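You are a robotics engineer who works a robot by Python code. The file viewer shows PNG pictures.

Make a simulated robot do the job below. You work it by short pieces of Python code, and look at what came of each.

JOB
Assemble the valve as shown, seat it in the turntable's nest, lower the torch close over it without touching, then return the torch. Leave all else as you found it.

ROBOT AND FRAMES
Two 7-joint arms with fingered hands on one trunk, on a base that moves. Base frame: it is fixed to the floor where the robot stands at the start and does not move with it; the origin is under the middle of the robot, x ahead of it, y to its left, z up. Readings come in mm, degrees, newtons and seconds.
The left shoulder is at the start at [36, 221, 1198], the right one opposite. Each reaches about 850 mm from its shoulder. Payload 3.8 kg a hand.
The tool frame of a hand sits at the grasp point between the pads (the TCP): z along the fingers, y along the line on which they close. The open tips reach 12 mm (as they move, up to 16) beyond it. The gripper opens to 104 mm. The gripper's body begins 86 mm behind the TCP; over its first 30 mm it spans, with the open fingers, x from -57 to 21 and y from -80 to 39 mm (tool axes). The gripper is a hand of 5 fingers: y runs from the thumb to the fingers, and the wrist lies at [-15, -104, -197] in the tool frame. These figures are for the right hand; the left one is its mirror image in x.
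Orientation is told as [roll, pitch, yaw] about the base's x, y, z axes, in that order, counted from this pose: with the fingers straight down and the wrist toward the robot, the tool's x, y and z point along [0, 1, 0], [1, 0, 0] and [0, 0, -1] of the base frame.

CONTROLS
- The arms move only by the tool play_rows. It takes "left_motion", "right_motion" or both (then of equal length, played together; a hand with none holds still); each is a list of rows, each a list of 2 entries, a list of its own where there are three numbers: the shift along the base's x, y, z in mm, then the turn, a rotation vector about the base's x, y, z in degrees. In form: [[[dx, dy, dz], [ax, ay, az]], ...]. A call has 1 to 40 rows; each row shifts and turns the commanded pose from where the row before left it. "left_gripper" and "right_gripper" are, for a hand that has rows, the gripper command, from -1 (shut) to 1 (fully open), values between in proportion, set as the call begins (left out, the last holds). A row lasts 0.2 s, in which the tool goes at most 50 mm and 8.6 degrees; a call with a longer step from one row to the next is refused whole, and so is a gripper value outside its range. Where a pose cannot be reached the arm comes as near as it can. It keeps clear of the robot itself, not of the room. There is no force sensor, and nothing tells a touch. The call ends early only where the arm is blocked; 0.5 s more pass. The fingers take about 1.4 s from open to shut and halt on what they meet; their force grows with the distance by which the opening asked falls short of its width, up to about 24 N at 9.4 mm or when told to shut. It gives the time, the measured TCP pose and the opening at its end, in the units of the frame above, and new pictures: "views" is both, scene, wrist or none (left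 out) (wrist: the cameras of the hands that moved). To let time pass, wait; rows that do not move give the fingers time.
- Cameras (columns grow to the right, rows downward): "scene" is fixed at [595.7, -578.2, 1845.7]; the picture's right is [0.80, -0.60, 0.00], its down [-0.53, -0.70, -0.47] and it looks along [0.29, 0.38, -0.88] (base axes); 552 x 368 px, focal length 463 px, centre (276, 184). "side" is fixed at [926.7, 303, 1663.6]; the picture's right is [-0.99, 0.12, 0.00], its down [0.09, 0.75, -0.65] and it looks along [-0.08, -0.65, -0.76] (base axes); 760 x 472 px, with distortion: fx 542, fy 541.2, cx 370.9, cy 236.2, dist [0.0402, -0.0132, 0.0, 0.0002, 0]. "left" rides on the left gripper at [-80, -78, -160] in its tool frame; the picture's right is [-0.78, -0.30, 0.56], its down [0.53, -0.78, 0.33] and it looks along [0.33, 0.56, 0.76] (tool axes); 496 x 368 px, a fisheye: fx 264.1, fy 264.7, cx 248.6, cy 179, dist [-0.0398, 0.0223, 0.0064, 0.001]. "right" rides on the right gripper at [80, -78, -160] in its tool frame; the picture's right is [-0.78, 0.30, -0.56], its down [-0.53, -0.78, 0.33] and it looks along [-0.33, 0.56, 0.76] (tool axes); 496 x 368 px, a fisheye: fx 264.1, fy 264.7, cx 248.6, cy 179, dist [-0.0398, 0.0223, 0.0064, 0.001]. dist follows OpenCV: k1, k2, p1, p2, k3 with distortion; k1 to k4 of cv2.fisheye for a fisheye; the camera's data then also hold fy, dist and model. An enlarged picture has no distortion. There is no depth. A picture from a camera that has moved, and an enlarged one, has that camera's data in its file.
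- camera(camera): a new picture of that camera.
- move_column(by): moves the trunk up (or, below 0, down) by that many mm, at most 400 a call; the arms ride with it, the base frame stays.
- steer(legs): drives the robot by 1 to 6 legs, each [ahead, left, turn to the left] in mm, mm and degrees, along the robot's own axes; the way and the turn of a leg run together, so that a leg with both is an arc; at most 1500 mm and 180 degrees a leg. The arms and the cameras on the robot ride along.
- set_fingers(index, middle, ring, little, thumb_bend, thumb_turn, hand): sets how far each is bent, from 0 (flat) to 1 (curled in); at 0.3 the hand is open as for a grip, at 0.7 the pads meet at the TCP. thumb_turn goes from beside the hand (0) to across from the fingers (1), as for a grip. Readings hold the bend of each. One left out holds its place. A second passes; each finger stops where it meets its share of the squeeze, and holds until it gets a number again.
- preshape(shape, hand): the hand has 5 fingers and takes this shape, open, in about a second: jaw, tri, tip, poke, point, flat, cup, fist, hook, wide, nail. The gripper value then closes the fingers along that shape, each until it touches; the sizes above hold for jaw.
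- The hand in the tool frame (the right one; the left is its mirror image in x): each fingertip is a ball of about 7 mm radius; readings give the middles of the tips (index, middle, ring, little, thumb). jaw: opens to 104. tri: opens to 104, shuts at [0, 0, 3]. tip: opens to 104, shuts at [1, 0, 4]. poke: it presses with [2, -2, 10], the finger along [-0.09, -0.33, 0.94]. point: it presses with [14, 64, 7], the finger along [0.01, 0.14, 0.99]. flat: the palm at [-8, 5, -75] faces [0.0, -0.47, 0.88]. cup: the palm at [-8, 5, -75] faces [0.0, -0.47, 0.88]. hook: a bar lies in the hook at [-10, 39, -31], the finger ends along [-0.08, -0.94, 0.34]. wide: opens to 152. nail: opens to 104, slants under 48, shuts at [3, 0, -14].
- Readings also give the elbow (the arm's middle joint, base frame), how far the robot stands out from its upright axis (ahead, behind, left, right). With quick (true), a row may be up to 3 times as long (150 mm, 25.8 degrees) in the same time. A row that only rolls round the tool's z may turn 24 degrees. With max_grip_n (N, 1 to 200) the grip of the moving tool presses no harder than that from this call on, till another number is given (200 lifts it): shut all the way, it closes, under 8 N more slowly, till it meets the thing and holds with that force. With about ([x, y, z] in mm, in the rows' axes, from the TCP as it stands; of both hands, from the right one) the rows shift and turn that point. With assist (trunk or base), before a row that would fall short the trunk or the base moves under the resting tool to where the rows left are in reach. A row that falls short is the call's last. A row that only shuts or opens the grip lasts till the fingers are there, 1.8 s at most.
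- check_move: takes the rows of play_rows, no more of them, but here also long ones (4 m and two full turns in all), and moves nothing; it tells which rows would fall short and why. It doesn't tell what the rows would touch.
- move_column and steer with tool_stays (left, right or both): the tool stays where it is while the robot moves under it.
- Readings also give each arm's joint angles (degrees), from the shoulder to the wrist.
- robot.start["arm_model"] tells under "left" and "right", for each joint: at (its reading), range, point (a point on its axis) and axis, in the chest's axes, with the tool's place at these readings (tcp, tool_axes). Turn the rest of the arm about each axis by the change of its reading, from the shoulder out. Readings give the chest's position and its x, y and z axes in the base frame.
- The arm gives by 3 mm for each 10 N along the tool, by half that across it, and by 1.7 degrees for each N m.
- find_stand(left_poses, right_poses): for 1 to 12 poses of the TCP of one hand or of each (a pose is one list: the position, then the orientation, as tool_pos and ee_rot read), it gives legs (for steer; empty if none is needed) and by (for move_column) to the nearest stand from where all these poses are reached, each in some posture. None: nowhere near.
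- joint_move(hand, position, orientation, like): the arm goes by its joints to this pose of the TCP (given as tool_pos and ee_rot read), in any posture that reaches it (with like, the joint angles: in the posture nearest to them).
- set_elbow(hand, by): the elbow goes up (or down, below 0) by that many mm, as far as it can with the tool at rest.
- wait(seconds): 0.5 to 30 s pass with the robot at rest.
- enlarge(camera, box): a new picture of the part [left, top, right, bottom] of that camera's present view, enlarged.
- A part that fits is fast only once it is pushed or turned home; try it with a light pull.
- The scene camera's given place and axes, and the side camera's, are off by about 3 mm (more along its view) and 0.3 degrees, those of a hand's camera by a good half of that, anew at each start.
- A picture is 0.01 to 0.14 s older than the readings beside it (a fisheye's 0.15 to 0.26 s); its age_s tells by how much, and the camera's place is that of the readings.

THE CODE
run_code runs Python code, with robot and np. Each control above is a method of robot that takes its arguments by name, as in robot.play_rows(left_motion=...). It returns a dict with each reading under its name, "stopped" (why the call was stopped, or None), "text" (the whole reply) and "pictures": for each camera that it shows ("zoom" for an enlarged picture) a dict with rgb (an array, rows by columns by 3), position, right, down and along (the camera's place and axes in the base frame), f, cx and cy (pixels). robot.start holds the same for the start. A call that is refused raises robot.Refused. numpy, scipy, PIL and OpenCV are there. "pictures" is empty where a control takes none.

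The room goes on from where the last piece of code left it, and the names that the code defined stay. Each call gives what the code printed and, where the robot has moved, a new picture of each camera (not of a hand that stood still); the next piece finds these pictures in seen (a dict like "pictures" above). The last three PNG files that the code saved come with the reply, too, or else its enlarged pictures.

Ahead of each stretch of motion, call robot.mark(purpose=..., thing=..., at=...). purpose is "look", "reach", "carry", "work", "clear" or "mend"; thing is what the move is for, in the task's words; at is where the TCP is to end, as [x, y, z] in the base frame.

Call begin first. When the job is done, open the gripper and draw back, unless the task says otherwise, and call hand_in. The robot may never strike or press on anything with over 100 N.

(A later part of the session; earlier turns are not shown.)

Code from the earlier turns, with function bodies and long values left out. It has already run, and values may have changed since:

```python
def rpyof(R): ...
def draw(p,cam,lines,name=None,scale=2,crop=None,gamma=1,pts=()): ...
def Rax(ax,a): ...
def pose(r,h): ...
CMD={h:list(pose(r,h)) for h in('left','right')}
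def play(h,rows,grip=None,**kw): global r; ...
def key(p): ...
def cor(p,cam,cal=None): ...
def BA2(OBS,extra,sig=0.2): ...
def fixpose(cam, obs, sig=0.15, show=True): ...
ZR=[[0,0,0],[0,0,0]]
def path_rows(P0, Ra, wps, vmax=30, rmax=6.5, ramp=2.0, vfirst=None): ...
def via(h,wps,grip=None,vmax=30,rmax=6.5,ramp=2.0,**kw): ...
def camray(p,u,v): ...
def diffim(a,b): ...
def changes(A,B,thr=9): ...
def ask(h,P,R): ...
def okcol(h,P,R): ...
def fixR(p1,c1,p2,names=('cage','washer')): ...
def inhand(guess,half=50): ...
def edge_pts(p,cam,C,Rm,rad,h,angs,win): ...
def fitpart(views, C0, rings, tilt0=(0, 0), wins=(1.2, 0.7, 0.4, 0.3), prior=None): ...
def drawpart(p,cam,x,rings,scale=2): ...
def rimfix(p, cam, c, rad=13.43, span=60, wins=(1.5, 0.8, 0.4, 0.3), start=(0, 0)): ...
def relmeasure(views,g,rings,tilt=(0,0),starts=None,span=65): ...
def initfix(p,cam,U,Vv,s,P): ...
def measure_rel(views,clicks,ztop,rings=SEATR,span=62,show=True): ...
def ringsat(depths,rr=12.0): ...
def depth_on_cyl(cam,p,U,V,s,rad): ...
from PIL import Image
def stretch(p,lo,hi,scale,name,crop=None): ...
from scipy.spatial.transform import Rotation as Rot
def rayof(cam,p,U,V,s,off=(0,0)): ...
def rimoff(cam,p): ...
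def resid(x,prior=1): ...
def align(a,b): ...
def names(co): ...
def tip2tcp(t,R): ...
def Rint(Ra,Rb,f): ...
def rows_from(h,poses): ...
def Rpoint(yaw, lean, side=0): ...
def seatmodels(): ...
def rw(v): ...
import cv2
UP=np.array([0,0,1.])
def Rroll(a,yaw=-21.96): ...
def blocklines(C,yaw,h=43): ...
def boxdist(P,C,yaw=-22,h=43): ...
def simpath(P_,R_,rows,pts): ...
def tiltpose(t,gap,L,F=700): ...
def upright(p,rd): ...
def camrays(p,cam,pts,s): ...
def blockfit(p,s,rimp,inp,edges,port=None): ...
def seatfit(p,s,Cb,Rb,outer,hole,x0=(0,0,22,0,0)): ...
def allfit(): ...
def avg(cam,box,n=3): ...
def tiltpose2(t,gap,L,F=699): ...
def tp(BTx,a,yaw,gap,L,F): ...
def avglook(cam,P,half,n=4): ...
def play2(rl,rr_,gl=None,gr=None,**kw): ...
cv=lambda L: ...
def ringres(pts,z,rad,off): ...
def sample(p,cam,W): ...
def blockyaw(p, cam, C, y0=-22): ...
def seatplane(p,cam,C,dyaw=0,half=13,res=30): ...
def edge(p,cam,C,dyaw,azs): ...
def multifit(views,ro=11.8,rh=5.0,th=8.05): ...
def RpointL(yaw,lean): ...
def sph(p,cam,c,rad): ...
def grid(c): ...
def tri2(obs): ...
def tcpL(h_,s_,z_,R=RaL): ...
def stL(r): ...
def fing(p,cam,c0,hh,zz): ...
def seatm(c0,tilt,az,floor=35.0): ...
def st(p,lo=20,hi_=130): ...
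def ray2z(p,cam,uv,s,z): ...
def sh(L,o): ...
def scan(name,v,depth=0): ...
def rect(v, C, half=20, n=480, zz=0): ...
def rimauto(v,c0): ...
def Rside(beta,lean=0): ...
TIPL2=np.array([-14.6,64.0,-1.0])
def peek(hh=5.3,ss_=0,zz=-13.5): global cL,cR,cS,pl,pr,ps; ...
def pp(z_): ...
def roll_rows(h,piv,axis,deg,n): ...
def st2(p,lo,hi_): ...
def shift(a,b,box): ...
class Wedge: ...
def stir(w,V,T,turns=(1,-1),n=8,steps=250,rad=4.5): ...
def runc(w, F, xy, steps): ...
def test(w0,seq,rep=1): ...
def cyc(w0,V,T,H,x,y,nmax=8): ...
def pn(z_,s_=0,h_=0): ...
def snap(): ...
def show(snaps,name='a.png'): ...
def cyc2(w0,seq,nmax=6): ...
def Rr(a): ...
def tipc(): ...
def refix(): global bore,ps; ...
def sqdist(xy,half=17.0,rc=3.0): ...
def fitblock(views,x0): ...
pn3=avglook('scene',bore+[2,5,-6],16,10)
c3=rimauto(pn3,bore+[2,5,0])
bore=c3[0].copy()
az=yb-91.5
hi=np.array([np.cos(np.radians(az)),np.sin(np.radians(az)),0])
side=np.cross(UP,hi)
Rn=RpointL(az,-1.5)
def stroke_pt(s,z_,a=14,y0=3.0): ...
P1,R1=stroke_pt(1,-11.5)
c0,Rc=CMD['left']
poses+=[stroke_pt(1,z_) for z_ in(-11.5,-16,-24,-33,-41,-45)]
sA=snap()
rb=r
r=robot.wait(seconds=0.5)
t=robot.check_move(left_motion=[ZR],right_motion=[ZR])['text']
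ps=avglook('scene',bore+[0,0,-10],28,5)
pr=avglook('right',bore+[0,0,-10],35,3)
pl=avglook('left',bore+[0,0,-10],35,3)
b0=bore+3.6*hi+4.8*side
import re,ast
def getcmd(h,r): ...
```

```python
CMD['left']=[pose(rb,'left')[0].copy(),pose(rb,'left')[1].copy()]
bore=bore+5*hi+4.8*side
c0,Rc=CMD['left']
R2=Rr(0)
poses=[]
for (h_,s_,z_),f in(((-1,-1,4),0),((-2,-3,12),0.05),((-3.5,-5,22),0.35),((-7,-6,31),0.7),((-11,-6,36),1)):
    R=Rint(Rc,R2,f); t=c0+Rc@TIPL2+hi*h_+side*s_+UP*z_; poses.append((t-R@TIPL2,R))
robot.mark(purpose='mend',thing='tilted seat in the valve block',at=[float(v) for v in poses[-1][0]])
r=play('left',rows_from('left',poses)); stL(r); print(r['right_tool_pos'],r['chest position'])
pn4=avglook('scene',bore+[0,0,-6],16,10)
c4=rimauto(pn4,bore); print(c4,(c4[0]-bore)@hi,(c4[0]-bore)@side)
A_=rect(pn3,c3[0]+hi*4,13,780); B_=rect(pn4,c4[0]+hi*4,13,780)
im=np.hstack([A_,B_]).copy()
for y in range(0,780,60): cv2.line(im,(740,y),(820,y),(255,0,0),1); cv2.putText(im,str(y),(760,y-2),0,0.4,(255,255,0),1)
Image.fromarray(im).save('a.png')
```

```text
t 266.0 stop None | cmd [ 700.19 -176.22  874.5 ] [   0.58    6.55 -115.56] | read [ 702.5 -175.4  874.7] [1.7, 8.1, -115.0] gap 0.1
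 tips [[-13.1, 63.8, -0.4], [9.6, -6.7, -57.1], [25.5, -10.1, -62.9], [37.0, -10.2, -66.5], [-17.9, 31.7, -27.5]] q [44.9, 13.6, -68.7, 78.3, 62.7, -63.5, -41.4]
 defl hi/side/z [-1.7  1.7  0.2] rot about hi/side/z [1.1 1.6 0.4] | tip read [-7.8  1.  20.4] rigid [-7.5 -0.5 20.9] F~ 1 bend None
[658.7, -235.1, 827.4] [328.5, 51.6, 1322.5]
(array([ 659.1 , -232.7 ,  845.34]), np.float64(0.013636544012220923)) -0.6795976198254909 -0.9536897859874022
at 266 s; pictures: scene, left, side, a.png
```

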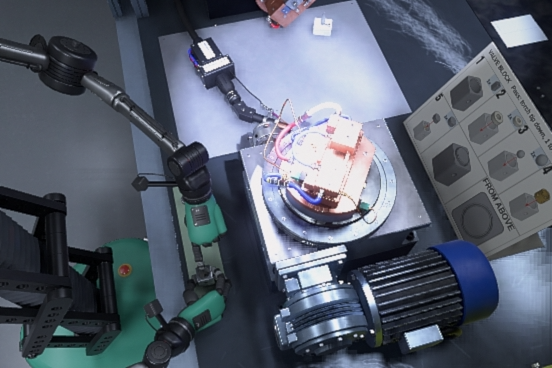

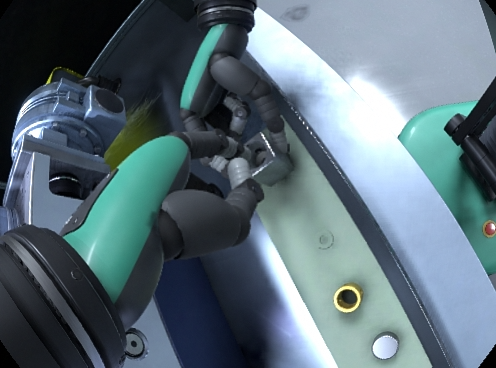

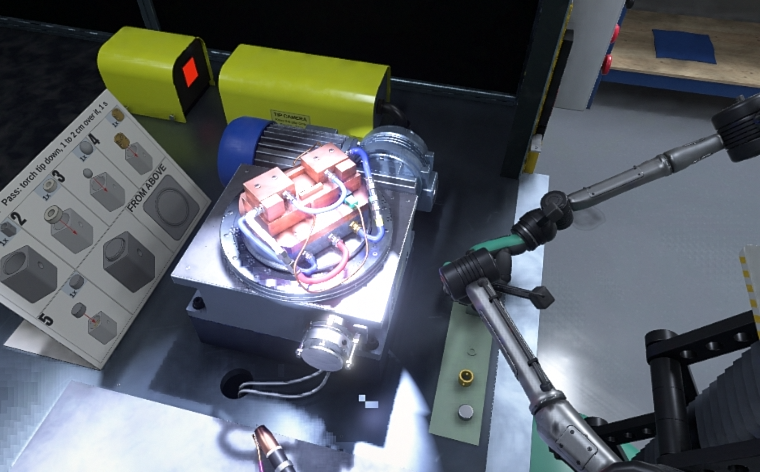

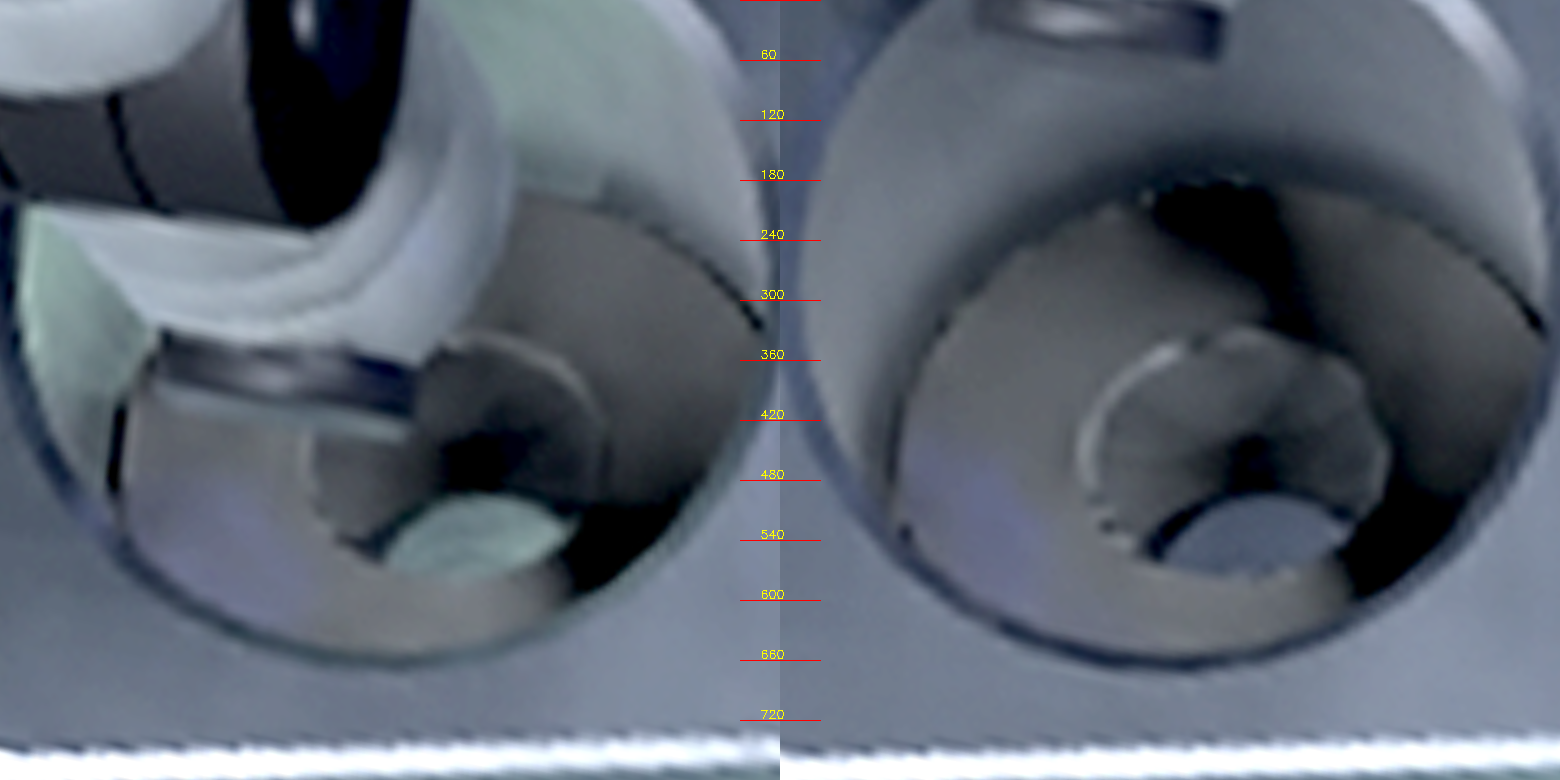

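```python
bore=c4[0].copy()
Pm,Rm=pose(r,'left'); CMD['left']=[Pm-np.array([-0.2,-0.4,0.7]),Rm]
def pn(z_,s_=0,h_=0): return tcpL(4.6-0.12*max(0,-16.5-z_)+h_,0.3-0.05*max(0,-16.5-z_)+s_,z_,Rn)
robot.mark(purpose='mend',thing='tilted seat in the valve block',at=[float(v) for v in pn(-44)])
print(tipc())
poses=[(tcpL(*a,Rint(Rm,Rn,f)),Rint(Rm,Rn,f)) for a,f in(((-4,0.2,18),0.4),((0.5,0.4,11),0.8),((2.2,0.4,3),1),((3.0,0.4,-4),1),((3.8,0.3,-9.5),1),((4.2,0.3,-13),1))]+[(pn(z_),Rn) for z_ in(-16.5,-22,-28,-33)]
r=play('left',rows_from('left',poses)); stL(r); print(r['chest position'])
if not r['stopped']:
    r=play('left',rows_from('left',[(pn(z_),Rn) for z_ in(-36.5,-39.5,-42,-44)])); stL(r); print(r['chest position'],r['right_tool_pos'])
sA=snap(); show([sA])
```

```text
[-7.28  0.43 20.2 ]
t 268.5 stop None | cmd [ 698.15 -183.69  818.79] [   0.58    6.55 -115.56] | read [ 698.  -185.5  833.1] [0.3, 2.9, -115.8] gap 96.0
 tips [[-14.3, 63.1, -1.5], [9.6, -6.7, -57.1], [25.5, -10.1, -62.9], [37.0, -10.2, -66.5], [-17.9, 31.7, -27.5]] q [41.5, 9.8, -67.0, 67.6, 68.0, -57.4, -52.6]
 defl hi/side/z [ 1.7  0.6 14.3] rot about hi/side/z [-0.3 -3.6 -0.2] | tip read [  3.7   0.2 -14. ] rigid [  4.5  -0.1 -14.6] F~ 48 bend None
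[327.0, 54.5, 1323.3]
t 269.8 stop None | cmd [ 698.23 -182.26  807.79] [   0.58    6.55 -115.56] | read [ 701.8 -182.6  828.8] [0.3, 0.7, -116.1] gap 0.0
 tips [[-15.7, 65.3, 0.3], [9.6, -6.7, -57.1], [25.5, -10.1, -62.9], [37.0, -10.2, -66.5], [-17.9, 31.7, -27.5]] q [40.5, 10.4, -65.9, 66.9, 70.3, -56.3, -56.2]
 defl hi/side/z [-1.2  3.4 21. ] rot about hi/side/z [-0.3 -5.8 -0.5] | tip read [  1.5   0.6 -17.7] rigid [  0.2   1.7 -16.4] F~ 70 bend None
[326.3, 57.2, 1323.8] [658.3, -234.9, 827.8]
at 270 s; pictures: scene, left, side, a.png
```

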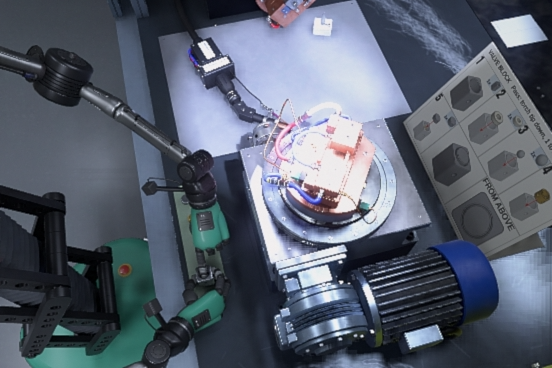

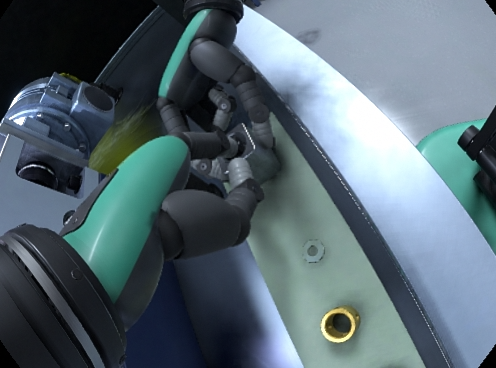

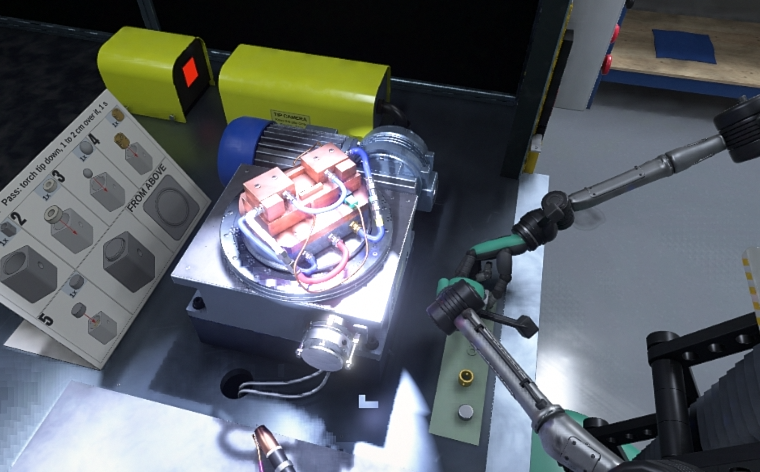

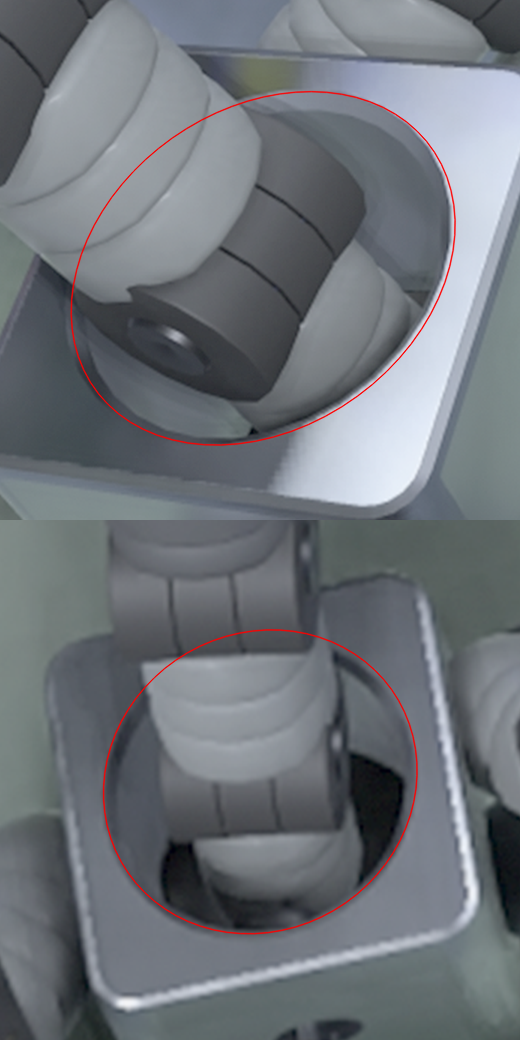

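```python
robot.mark(purpose='mend',thing='tilted seat in the valve block',at=[float(v) for v in pn(-43.5,0,5)])
r=play('left',rows_from('left',[(pn(z_,0,h_),Rn) for z_,h_ in((-43.5,1.7),(-43.5,3.5),(-43.5,5))])); stL(r); print(r['chest position'],r['right_tool_pos'],r['left_bend'])
sB=snap(); show([sA,sB])
```

```text
t 270.7 stop None | cmd [ 696.06 -186.83  808.29] [   0.58    6.55 -115.56] | read [ 696.3 -188.2  831.6] [0.3, 0.6, -116.2] gap 95.9
 tips [[-13.7, 59.8, -0.1], [9.6, -6.7, -57.1], [25.5, -10.1, -62.9], [37.0, -10.2, -66.5], [-17.9, 31.7, -27.5]] q [40.7, 9.6, -66.0, 66.6, 70.0, -56.3, -55.6]
 defl hi/side/z [ 1.1  0.8 23.3] rot about hi/side/z [-0.3 -5.9 -0.6] | tip read [  3.4  -0.  -14.3] rigid [  7.6  -1.  -13.5] F~ 78 bend None
[325.8, 57.0, 1323.8] [658.2, -235.0, 827.9] [0.32, 1.0, 1.0, 1.0, 1.0, 0.87]
at 271 s; pictures: scene, left, side, a.png
```

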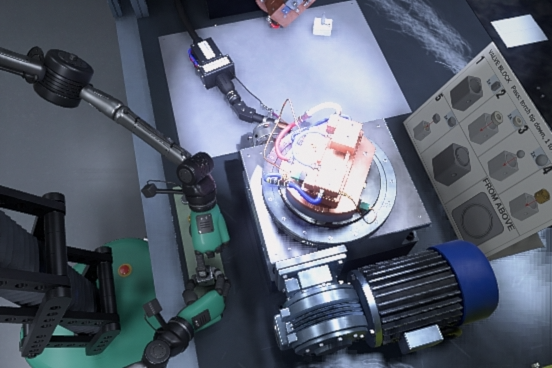

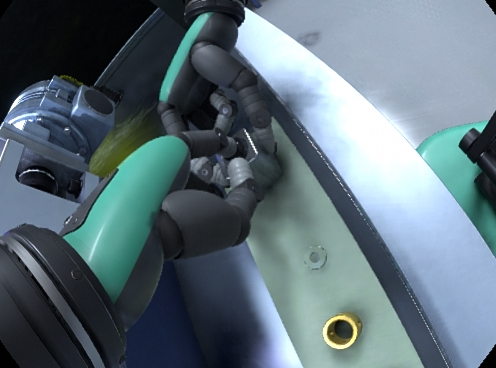

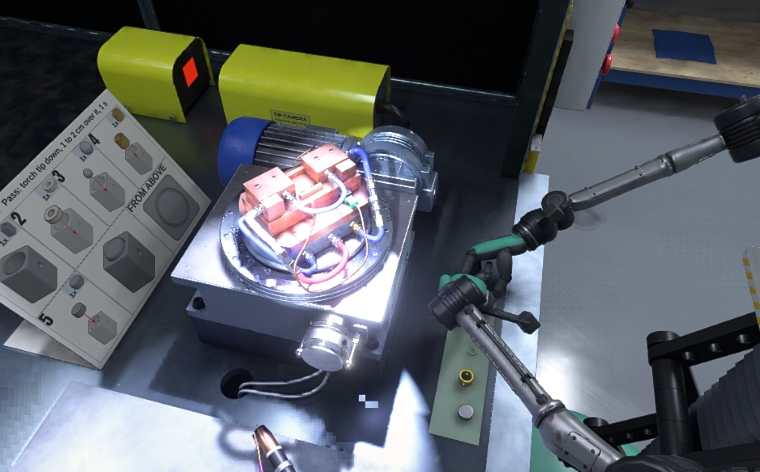

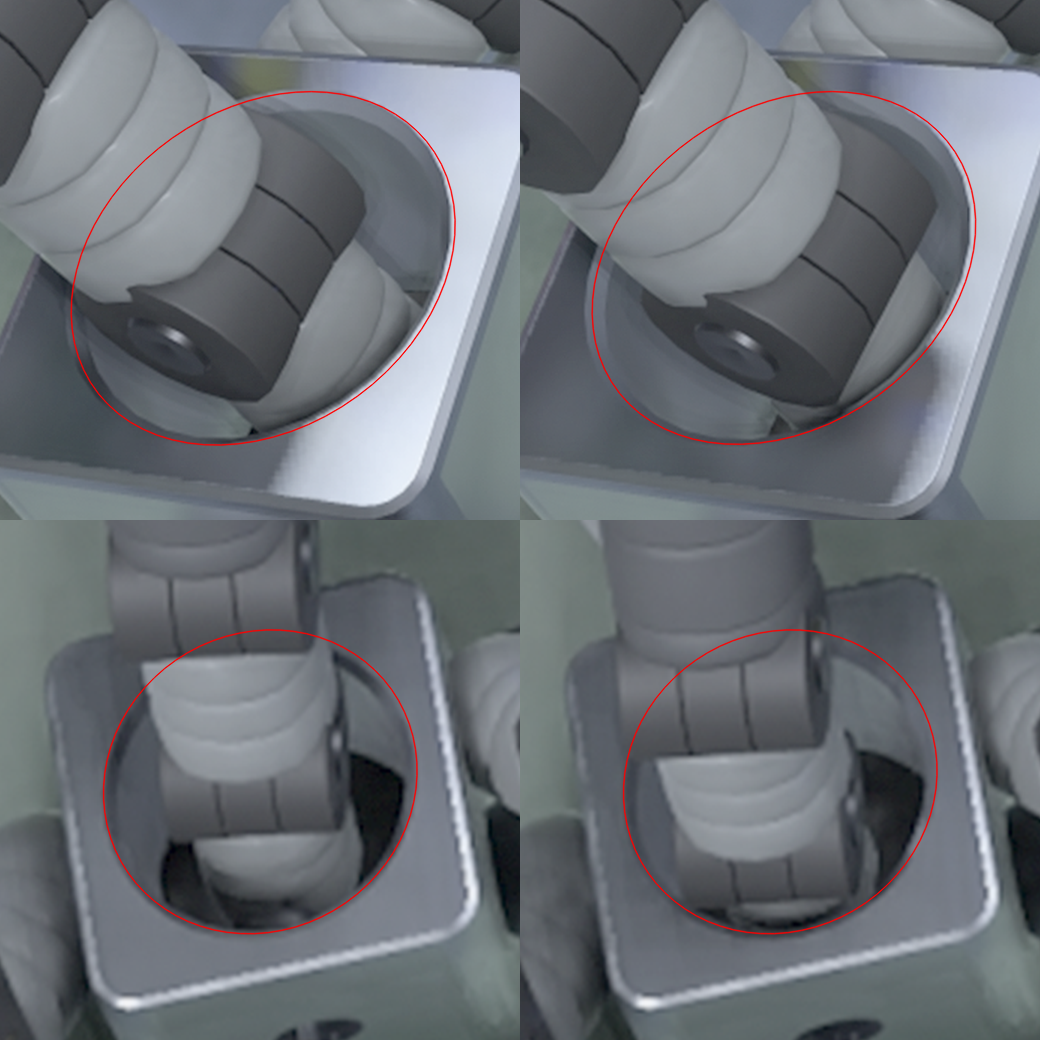

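```python
def rock(z_,h_,amp,ncyc,per=12):
    return [(pn(z_,amp*np.sin(2*np.pi*k/per),h_),Rn) for k in range(1,per*ncyc+1)]
robot.mark(purpose='mend',thing='tilted seat in the valve block',at=[float(v) for v in pn(-43,0,4.5)])
r=play('left',rows_from('left',rock(-43,4.5,14,2))); stL(r); print(r['chest position'],r['right_tool_pos'],r['left_bend'])
sC=snap(); show([sA,sB,sC])
```

```text
t 276.0 stop None | cmd [ 696.27 -186.45  808.79] [   0.58    6.55 -115.56] | read [ 698.2 -187.9  828.6] [0.4, 1.1, -115.3] gap 0.0
 tips [[-16.2, 63.4, 0.0], [9.6, -6.7, -57.1], [25.5, -10.1, -62.9], [37.0, -10.2, -66.5], [-17.9, 31.7, -27.5]] q [40.9, 9.4, -66.6, 66.0, 69.5, -55.6, -54.6]
 defl hi/side/z [ 0.5  2.4 19.8] rot about hi/side/z [-0.2 -5.4  0.3] | tip read [  6.2   0.  -18.1] rigid [  6.8   1.6 -17.1] F~ 66 bend None
[326.2, 56.1, 1323.9] [659.3, -236.0, 828.9] [0.29, 1.0, 1.0, 1.0, 1.0, 0.87]
at 276 s; pictures: scene, left, side, a.png
```

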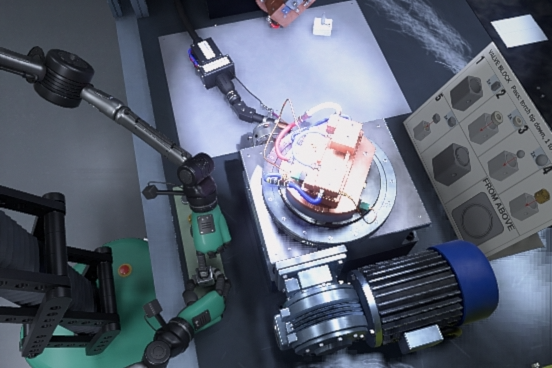

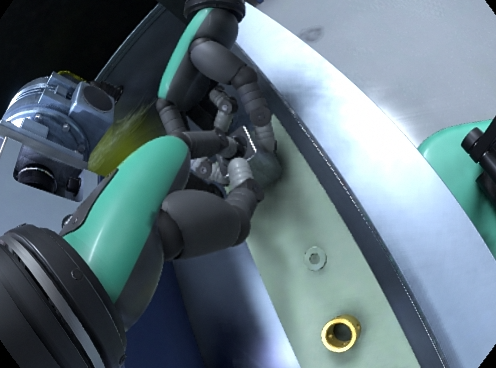

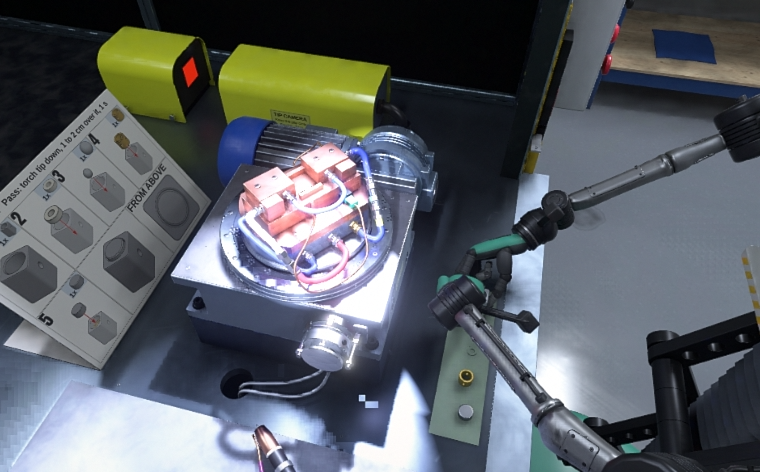

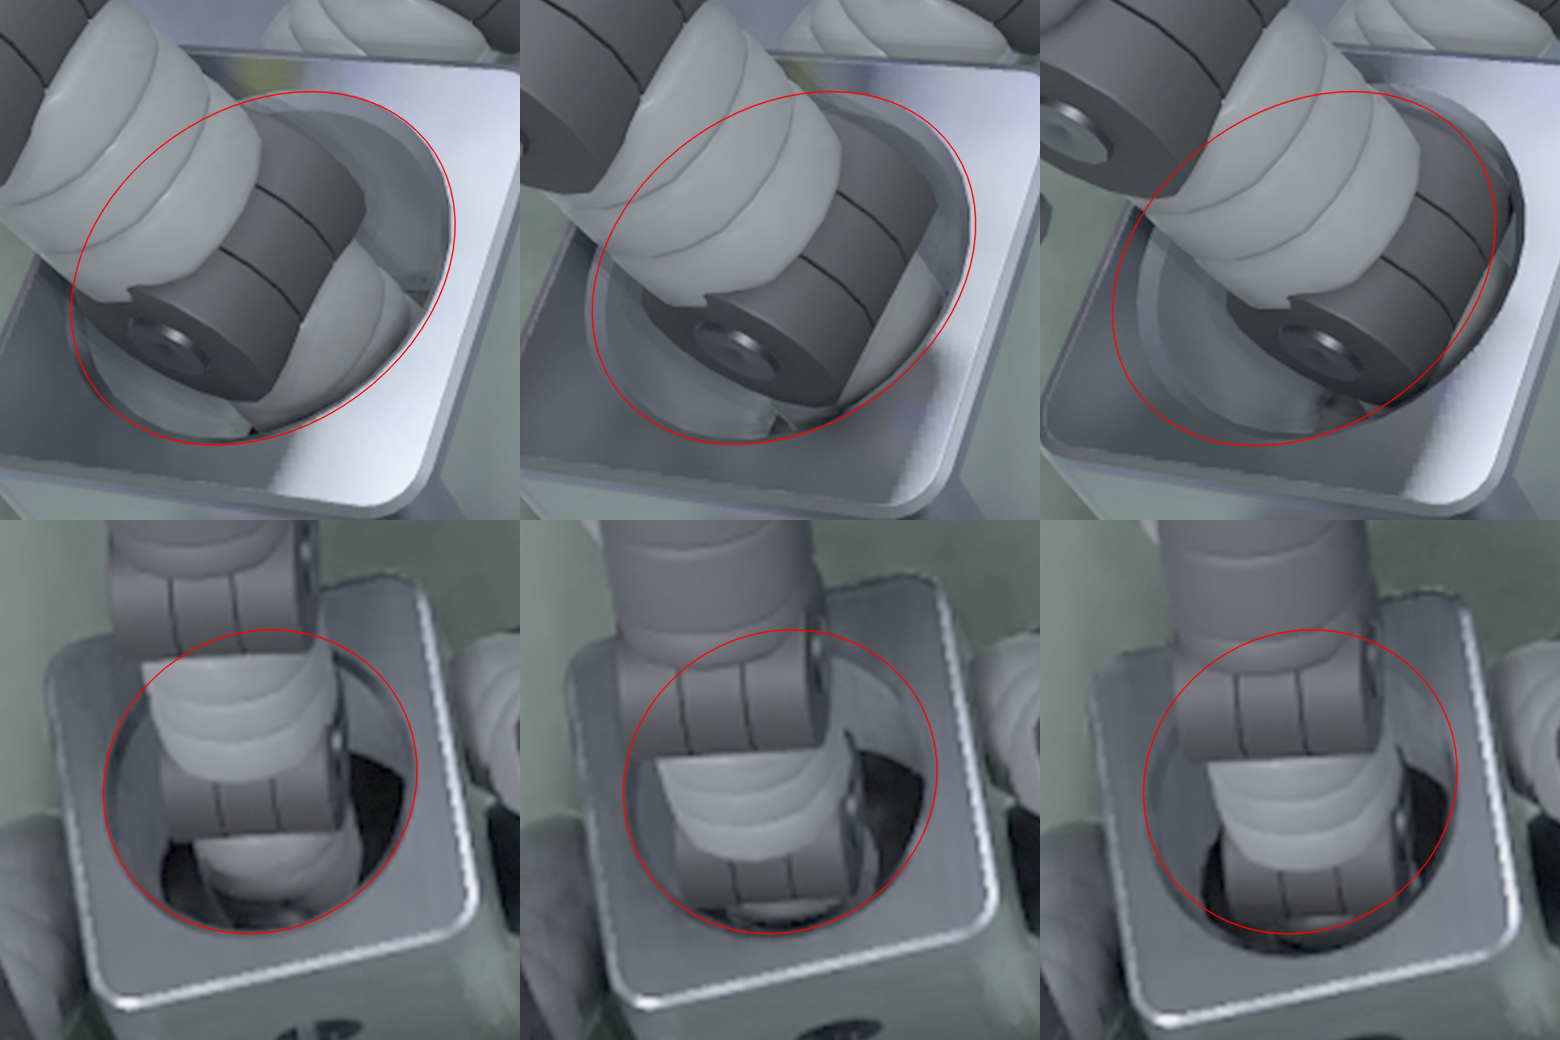

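```python
robot.mark(purpose='mend',thing='tilted seat in the valve block',at=[float(v) for v in pn(-46.5,0,5)])
poses=[(pn(-43-3.5*min(1,k/4),14*np.sin(2*np.pi*k/12),4.5+0.5*min(1,k/4)),Rn) for k in range(1,25)]
r=play('left',rows_from('left',poses)); stL(r); print(r['chest position'],r['right_tool_pos'],r['left_bend'])
sD=snap(); show([sB,sC,sD])
```

```text
t 281.3 stop None | cmd [ 696.08 -186.44  805.29] [   0.58    6.55 -115.56] | read [ 697.  -190.1  827.7] [0.4, 0.7, -115.6] gap 0.0
 tips [[-15.4, 62.0, 0.0], [9.6, -6.7, -57.1], [25.5, -10.1, -62.9], [37.0, -10.2, -66.5], [-17.9, 31.7, -27.5]] q [40.3, 9.1, -65.7, 65.7, 69.4, -55.9, -55.7]
 defl hi/side/z [ 2.9  2.4 22.4] rot about hi/side/z [-0.2 -5.8 -0. ] | tip read [  7.2   0.4 -18.5] rigid [  9.2   1.2 -17.5] F~ 75 bend None
[325.9, 56.5, 1323.9] [659.1, -235.7, 828.7] [0.29, 1.0, 1.0, 1.0, 1.0, 0.87]
at 281 s; pictures: scene, side, a.png
```

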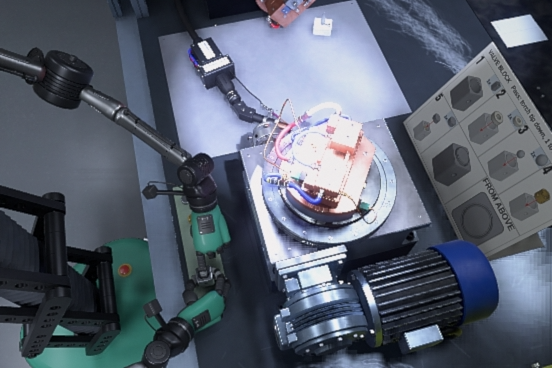

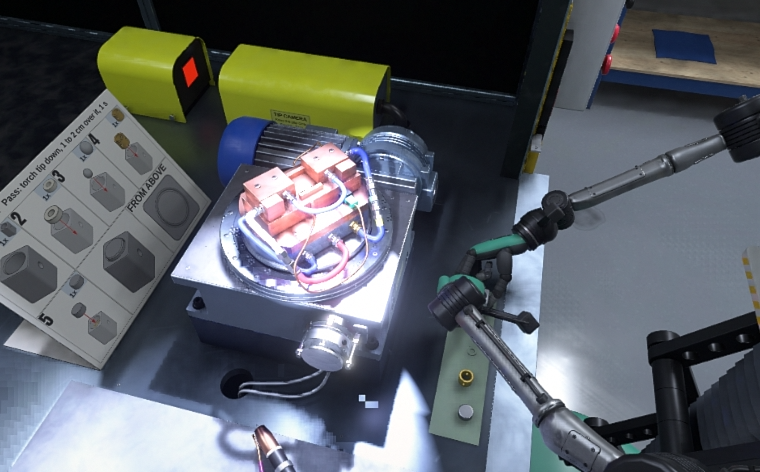

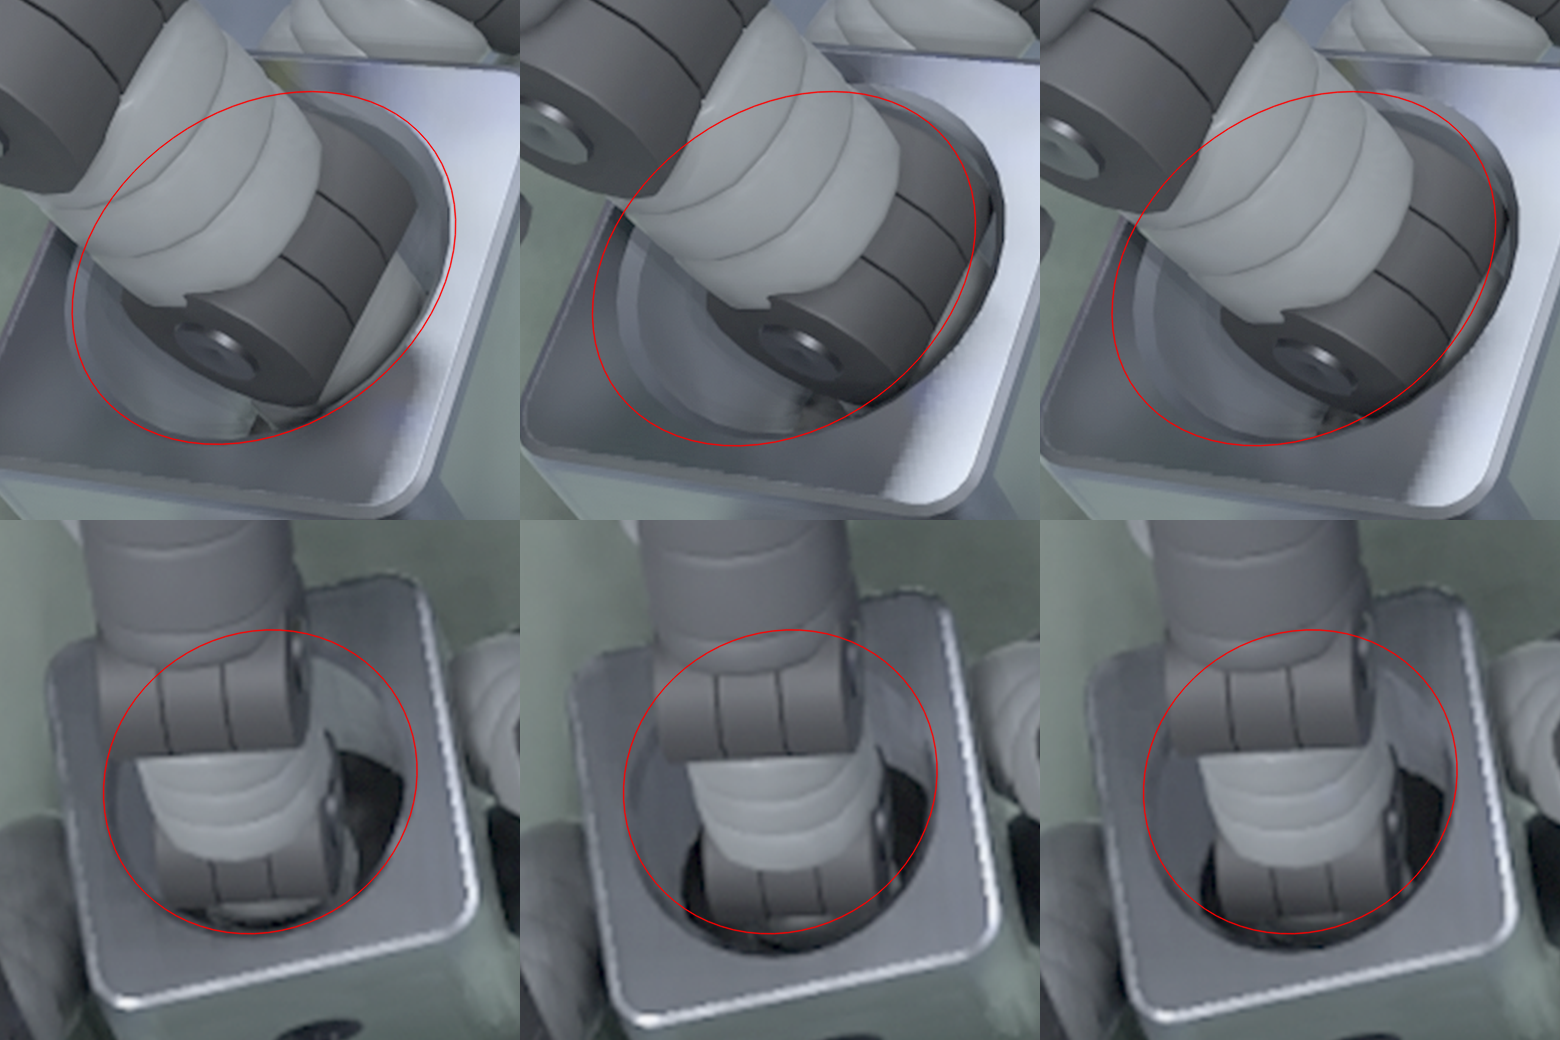

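```python
def lift_and_measure(prev,cprev,h_=5,zstart=-46.5):
    global r,bore
    poses=[(pn(z_,0,h_*f),Rn) for z_,f in((zstart+5,0.9),(-33,0.6),(-24,0.35),(-16.5,0.25))]+[(tcpL(*a,Rn),Rn) for a in((5,0.3,-11),(4,0.3,-3),(2.2,0.3,7),(-2,0.3,16),(-6,0.3,20))]
    robot.mark(purpose='mend',thing='tilted seat in the valve block',at=[float(v) for v in poses[-1][0]])
    r=play('left',rows_from('left',poses)); stL(r)
    return measure(prev,cprev)
def measure(prev,cprev):
    global bore
    p_=avglook('scene',bore+[0,0,-6],16,10)
    c_=rimauto(p_,bore); print(c_,(c_[0]-bore)@hi,(c_[0]-bore)@side); bore=c_[0].copy()
    im=np.hstack([rect(prev,cprev[0]+hi*4,13,780),rect(p_,c_[0]+hi*4,13,780)]).copy()
    for y in range(0,780,60): cv2.line(im,(740,y),(820,y),(255,0,0),1); cv2.putText(im,str(y),(760,y-2),0,0.4,(255,255,0),1)
    Image.fromarray(im).save('a.png'); return p_,c_
pn5,c5=lift_and_measure(pn4,c4)
```

```text
t 283.4 stop None | cmd [ 702.62 -176.27  871.79] [   0.58    6.55 -115.56] | read [ 702.3 -176.1  871.4] [0.5, 6.6, -115.5] gap 95.7
 tips [[-13.9, 62.1, -0.1], [9.6, -6.7, -57.1], [25.5, -10.1, -62.9], [37.0, -10.2, -66.5], [-17.9, 31.7, -27.5]] q [44.7, 13.4, -68.2, 76.7, 65.5, -63.1, -44.0]
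 defl hi/side/z [-0.  -0.4 -0.4] rot about hi/side/z [-0.1  0.1  0.1] | tip read [-8.   0.7 18.9] rigid [-6.   0.  19.6] F~ -1 bend None
(array([ 658.18, -231.35,  845.34]), np.float64(0.014265730959942127)) -0.8170161388403377 -1.415441769927258
at 283 s; pictures: scene, left, side, a.png
```

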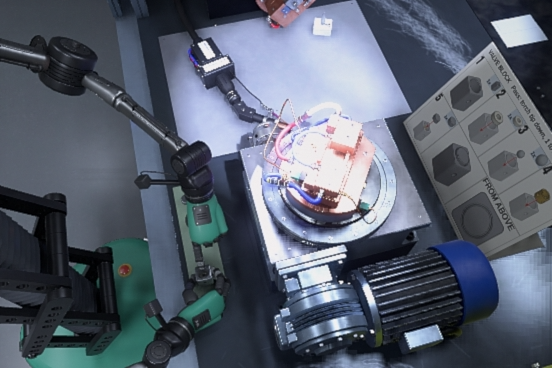

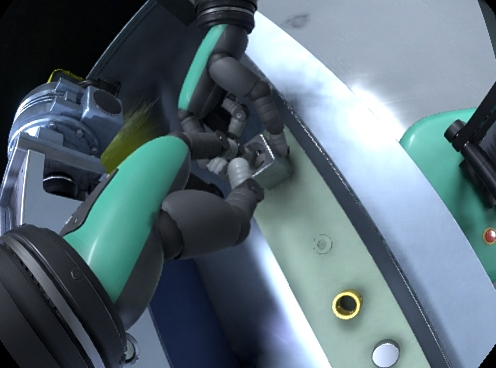

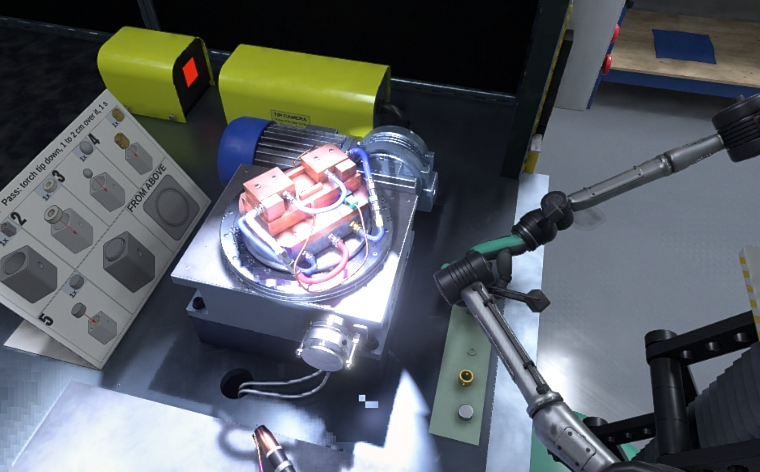

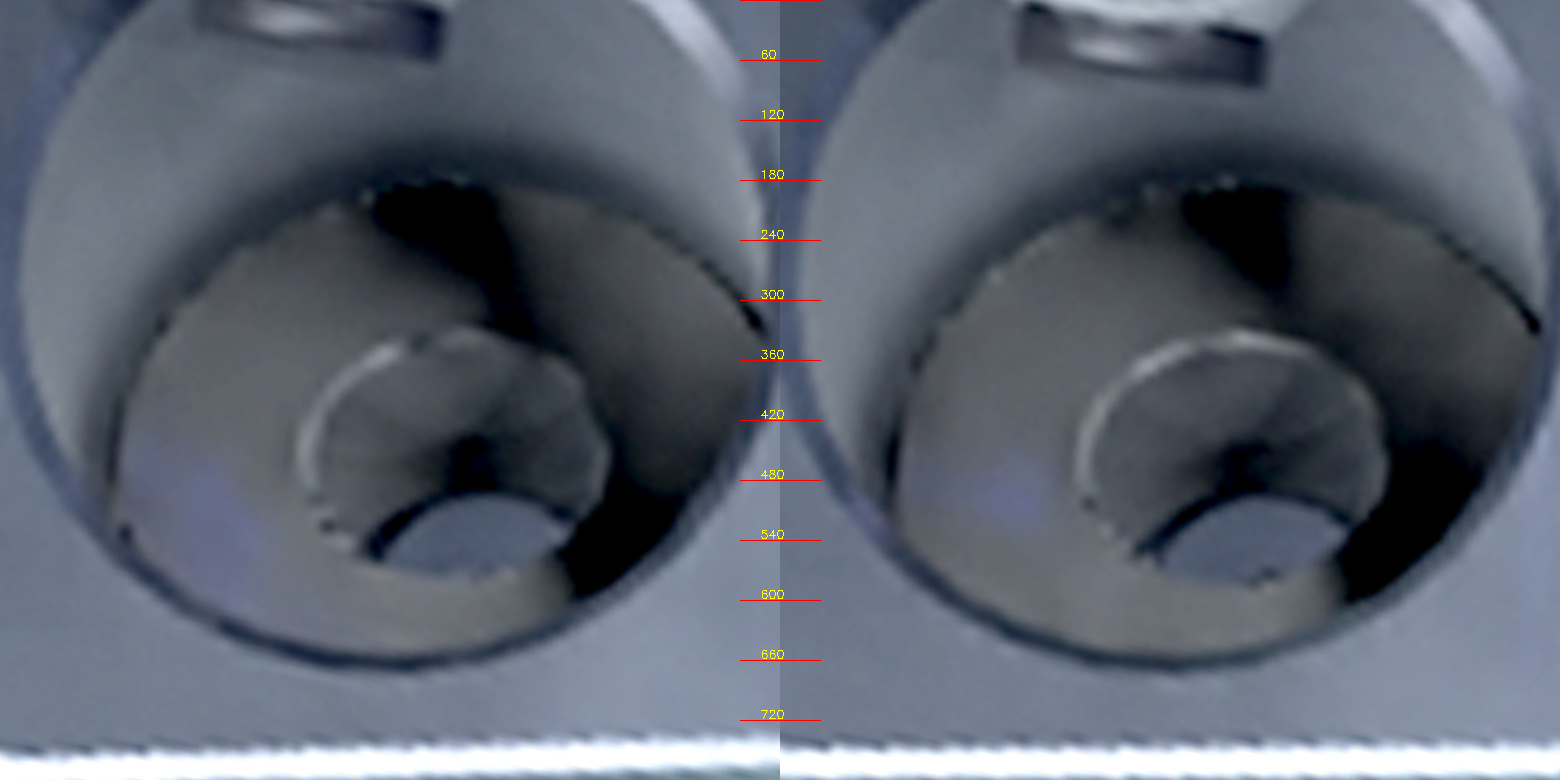

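```python
def set_and_load(z_end=-42.5,h_end=3.2,h0=0):
    global r
    robot.mark(purpose='mend',thing='tilted seat in the valve block',at=[float(v) for v in pn(z_end,0,h_end)])
    poses=[(tcpL(a[0]+h0,a[1],a[2],Rn),Rn) for a in((-3,0.3,17),(1,0.4,10),(2.6,0.4,2),(3.4,0.4,-5),(4.0,0.3,-10),(4.3,0.3,-13.5))]
    poses+=[(pn(z_,0,h0+(h_end-h0)*(-16.5-z_)/(-16.5-z_end)),Rn) for z_ in(-16.5,-22,-28,-33)]
    r=play('left',rows_from('left',poses)); stL(r)
    if not r['stopped']:
        r=play('left',rows_from('left',[(pn(z_,0,h0+(h_end-h0)*(-16.5-z_)/(-16.5-z_end)),Rn) for z_ in np.linspace(-33,z_end,5)[1:]])); stL(r); print(r['left_bend'])
set_and_load()
sE=snap(); show([sB,sD,sE])
```

```text
t 285.8 stop None | cmd [ 696.35 -184.17  818.79] [   0.58    6.55 -115.56] | read [ 696.6 -186.6  834.4] [0.3, 3.1, -115.7] gap 95.7
 tips [[-14.2, 61.1, -0.4], [9.6, -6.7, -57.1], [25.5, -10.1, -62.9], [37.0, -10.2, -66.5], [-17.9, 31.7, -27.5]] q [41.7, 9.9, -67.6, 68.2, 67.8, -57.4, -51.7]
 defl hi/side/z [ 2.1  1.3 15.6] rot about hi/side/z [-0.3 -3.4 -0.1] | tip read [  4.    1.  -13.9] rigid [  7.    0.6 -13.5] F~ 52 bend None
t 287.0 stop None | cmd [ 695.91 -183.99  809.29] [   0.58    6.55 -115.56] | read [ 697.9 -184.9  829.7] [0.3, 1.0, -115.9] gap 95.7
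 tips [[-15.1, 63.4, -1.7], [9.6, -6.7, -57.1], [25.5, -10.1, -62.9], [37.0, -10.2, -66.5], [-17.9, 31.7, -27.5]] q [40.8, 10.2, -66.4, 67.2, 70.0, -56.3, -55.1]
 defl hi/side/z [-0.   2.2 20.4] rot about hi/side/z [-0.3 -5.5 -0.3] | tip read [  4.3   0.3 -15.1] rigid [  4.9   0.8 -15.8] F~ 68 bend None
[0.29, 1.0, 1.0, 1.0, 1.0, 0.87]
at 287 s; pictures: scene, left, side, a.png
```

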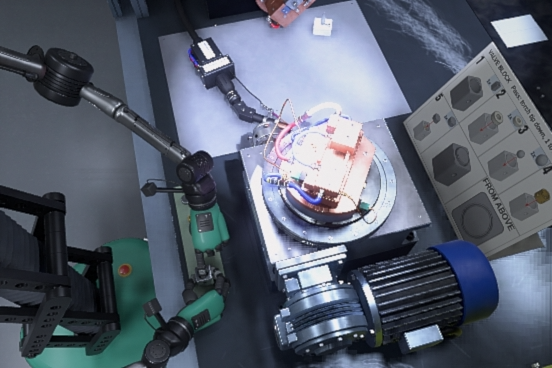

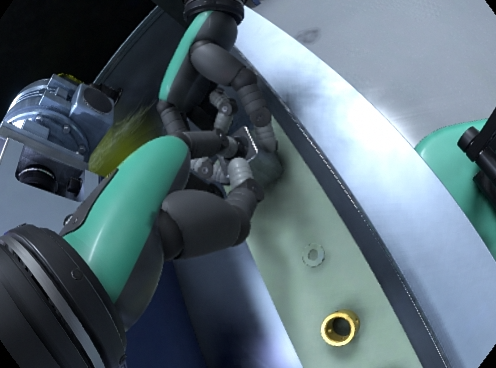

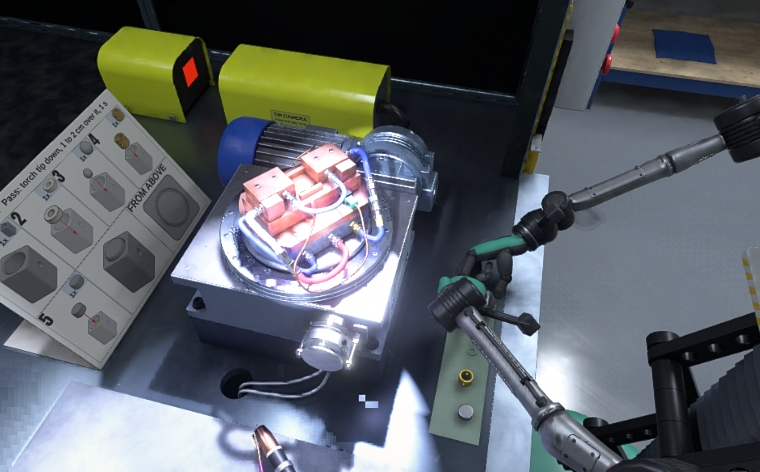

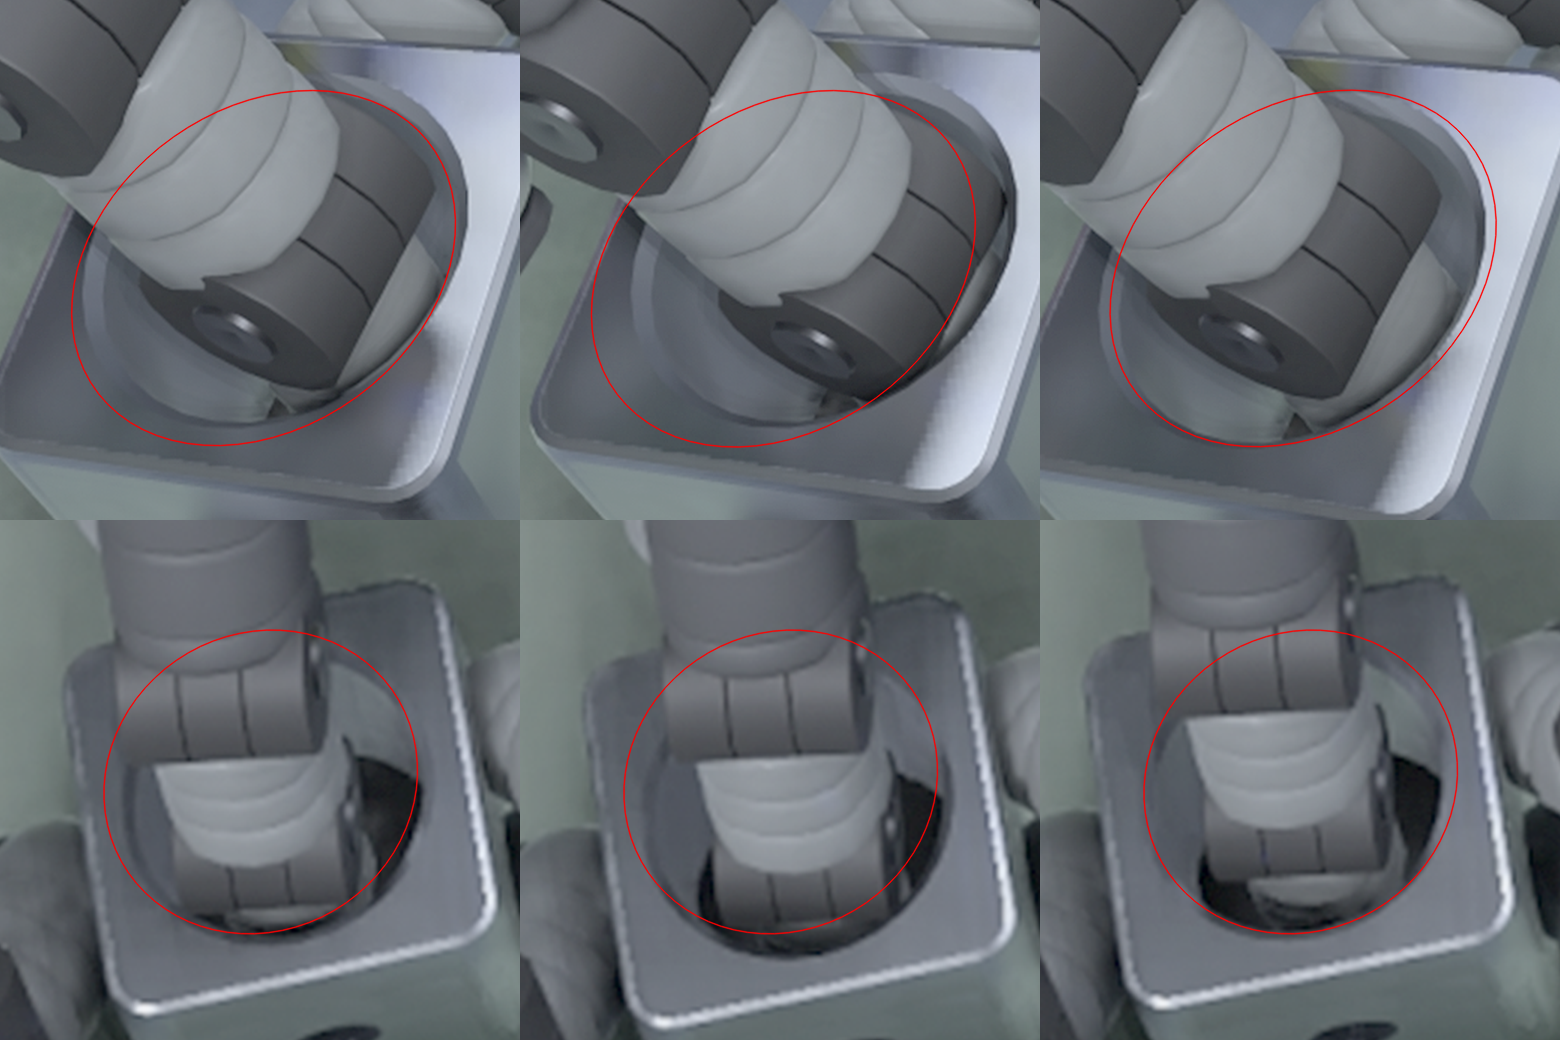

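```python
robot.mark(purpose='mend',thing='tilted seat in the valve block',at=[float(v) for v in pn(-44,0,4.8)])
poses=[(pn(-42.5-1.5*min(1,k/3),14*np.sin(2*np.pi*k/12),3.2+1.6*min(1,k/3)),Rn) for k in range(1,37)]
r=play('left',rows_from('left',poses)); stL(r); print(r['chest position'],r['right_tool_pos'],r['left_bend'])
sF=snap(); show([sD,sE,sF])
```

```text
t 294.6 stop None | cmd [ 695.23 -185.24  807.79] [   0.58    6.55 -115.56] | read [ 698.6 -190.   829.1] [0.5, 1.2, -115.1] gap 0.0
 tips [[-16.5, 62.2, 0.0], [9.6, -6.7, -57.1], [25.5, -10.1, -62.9], [37.0, -10.2, -66.5], [-17.9, 31.7, -27.5]] q [40.8, 9.7, -66.6, 66.5, 69.4, -55.5, -54.3]
 defl hi/side/z [ 2.8  5.1 21.3] rot about hi/side/z [-0.1 -5.3  0.5] | tip read [  7.6   2.6 -17.7] rigid [  9.4   4.5 -16.7] F~ 71 bend None
[326.9, 57.4, 1322.0] [657.3, -234.2, 828.5] [0.29, 1.0, 1.0, 1.0, 1.0, 0.87]
at 295 s; pictures: scene, left, side, a.png
```

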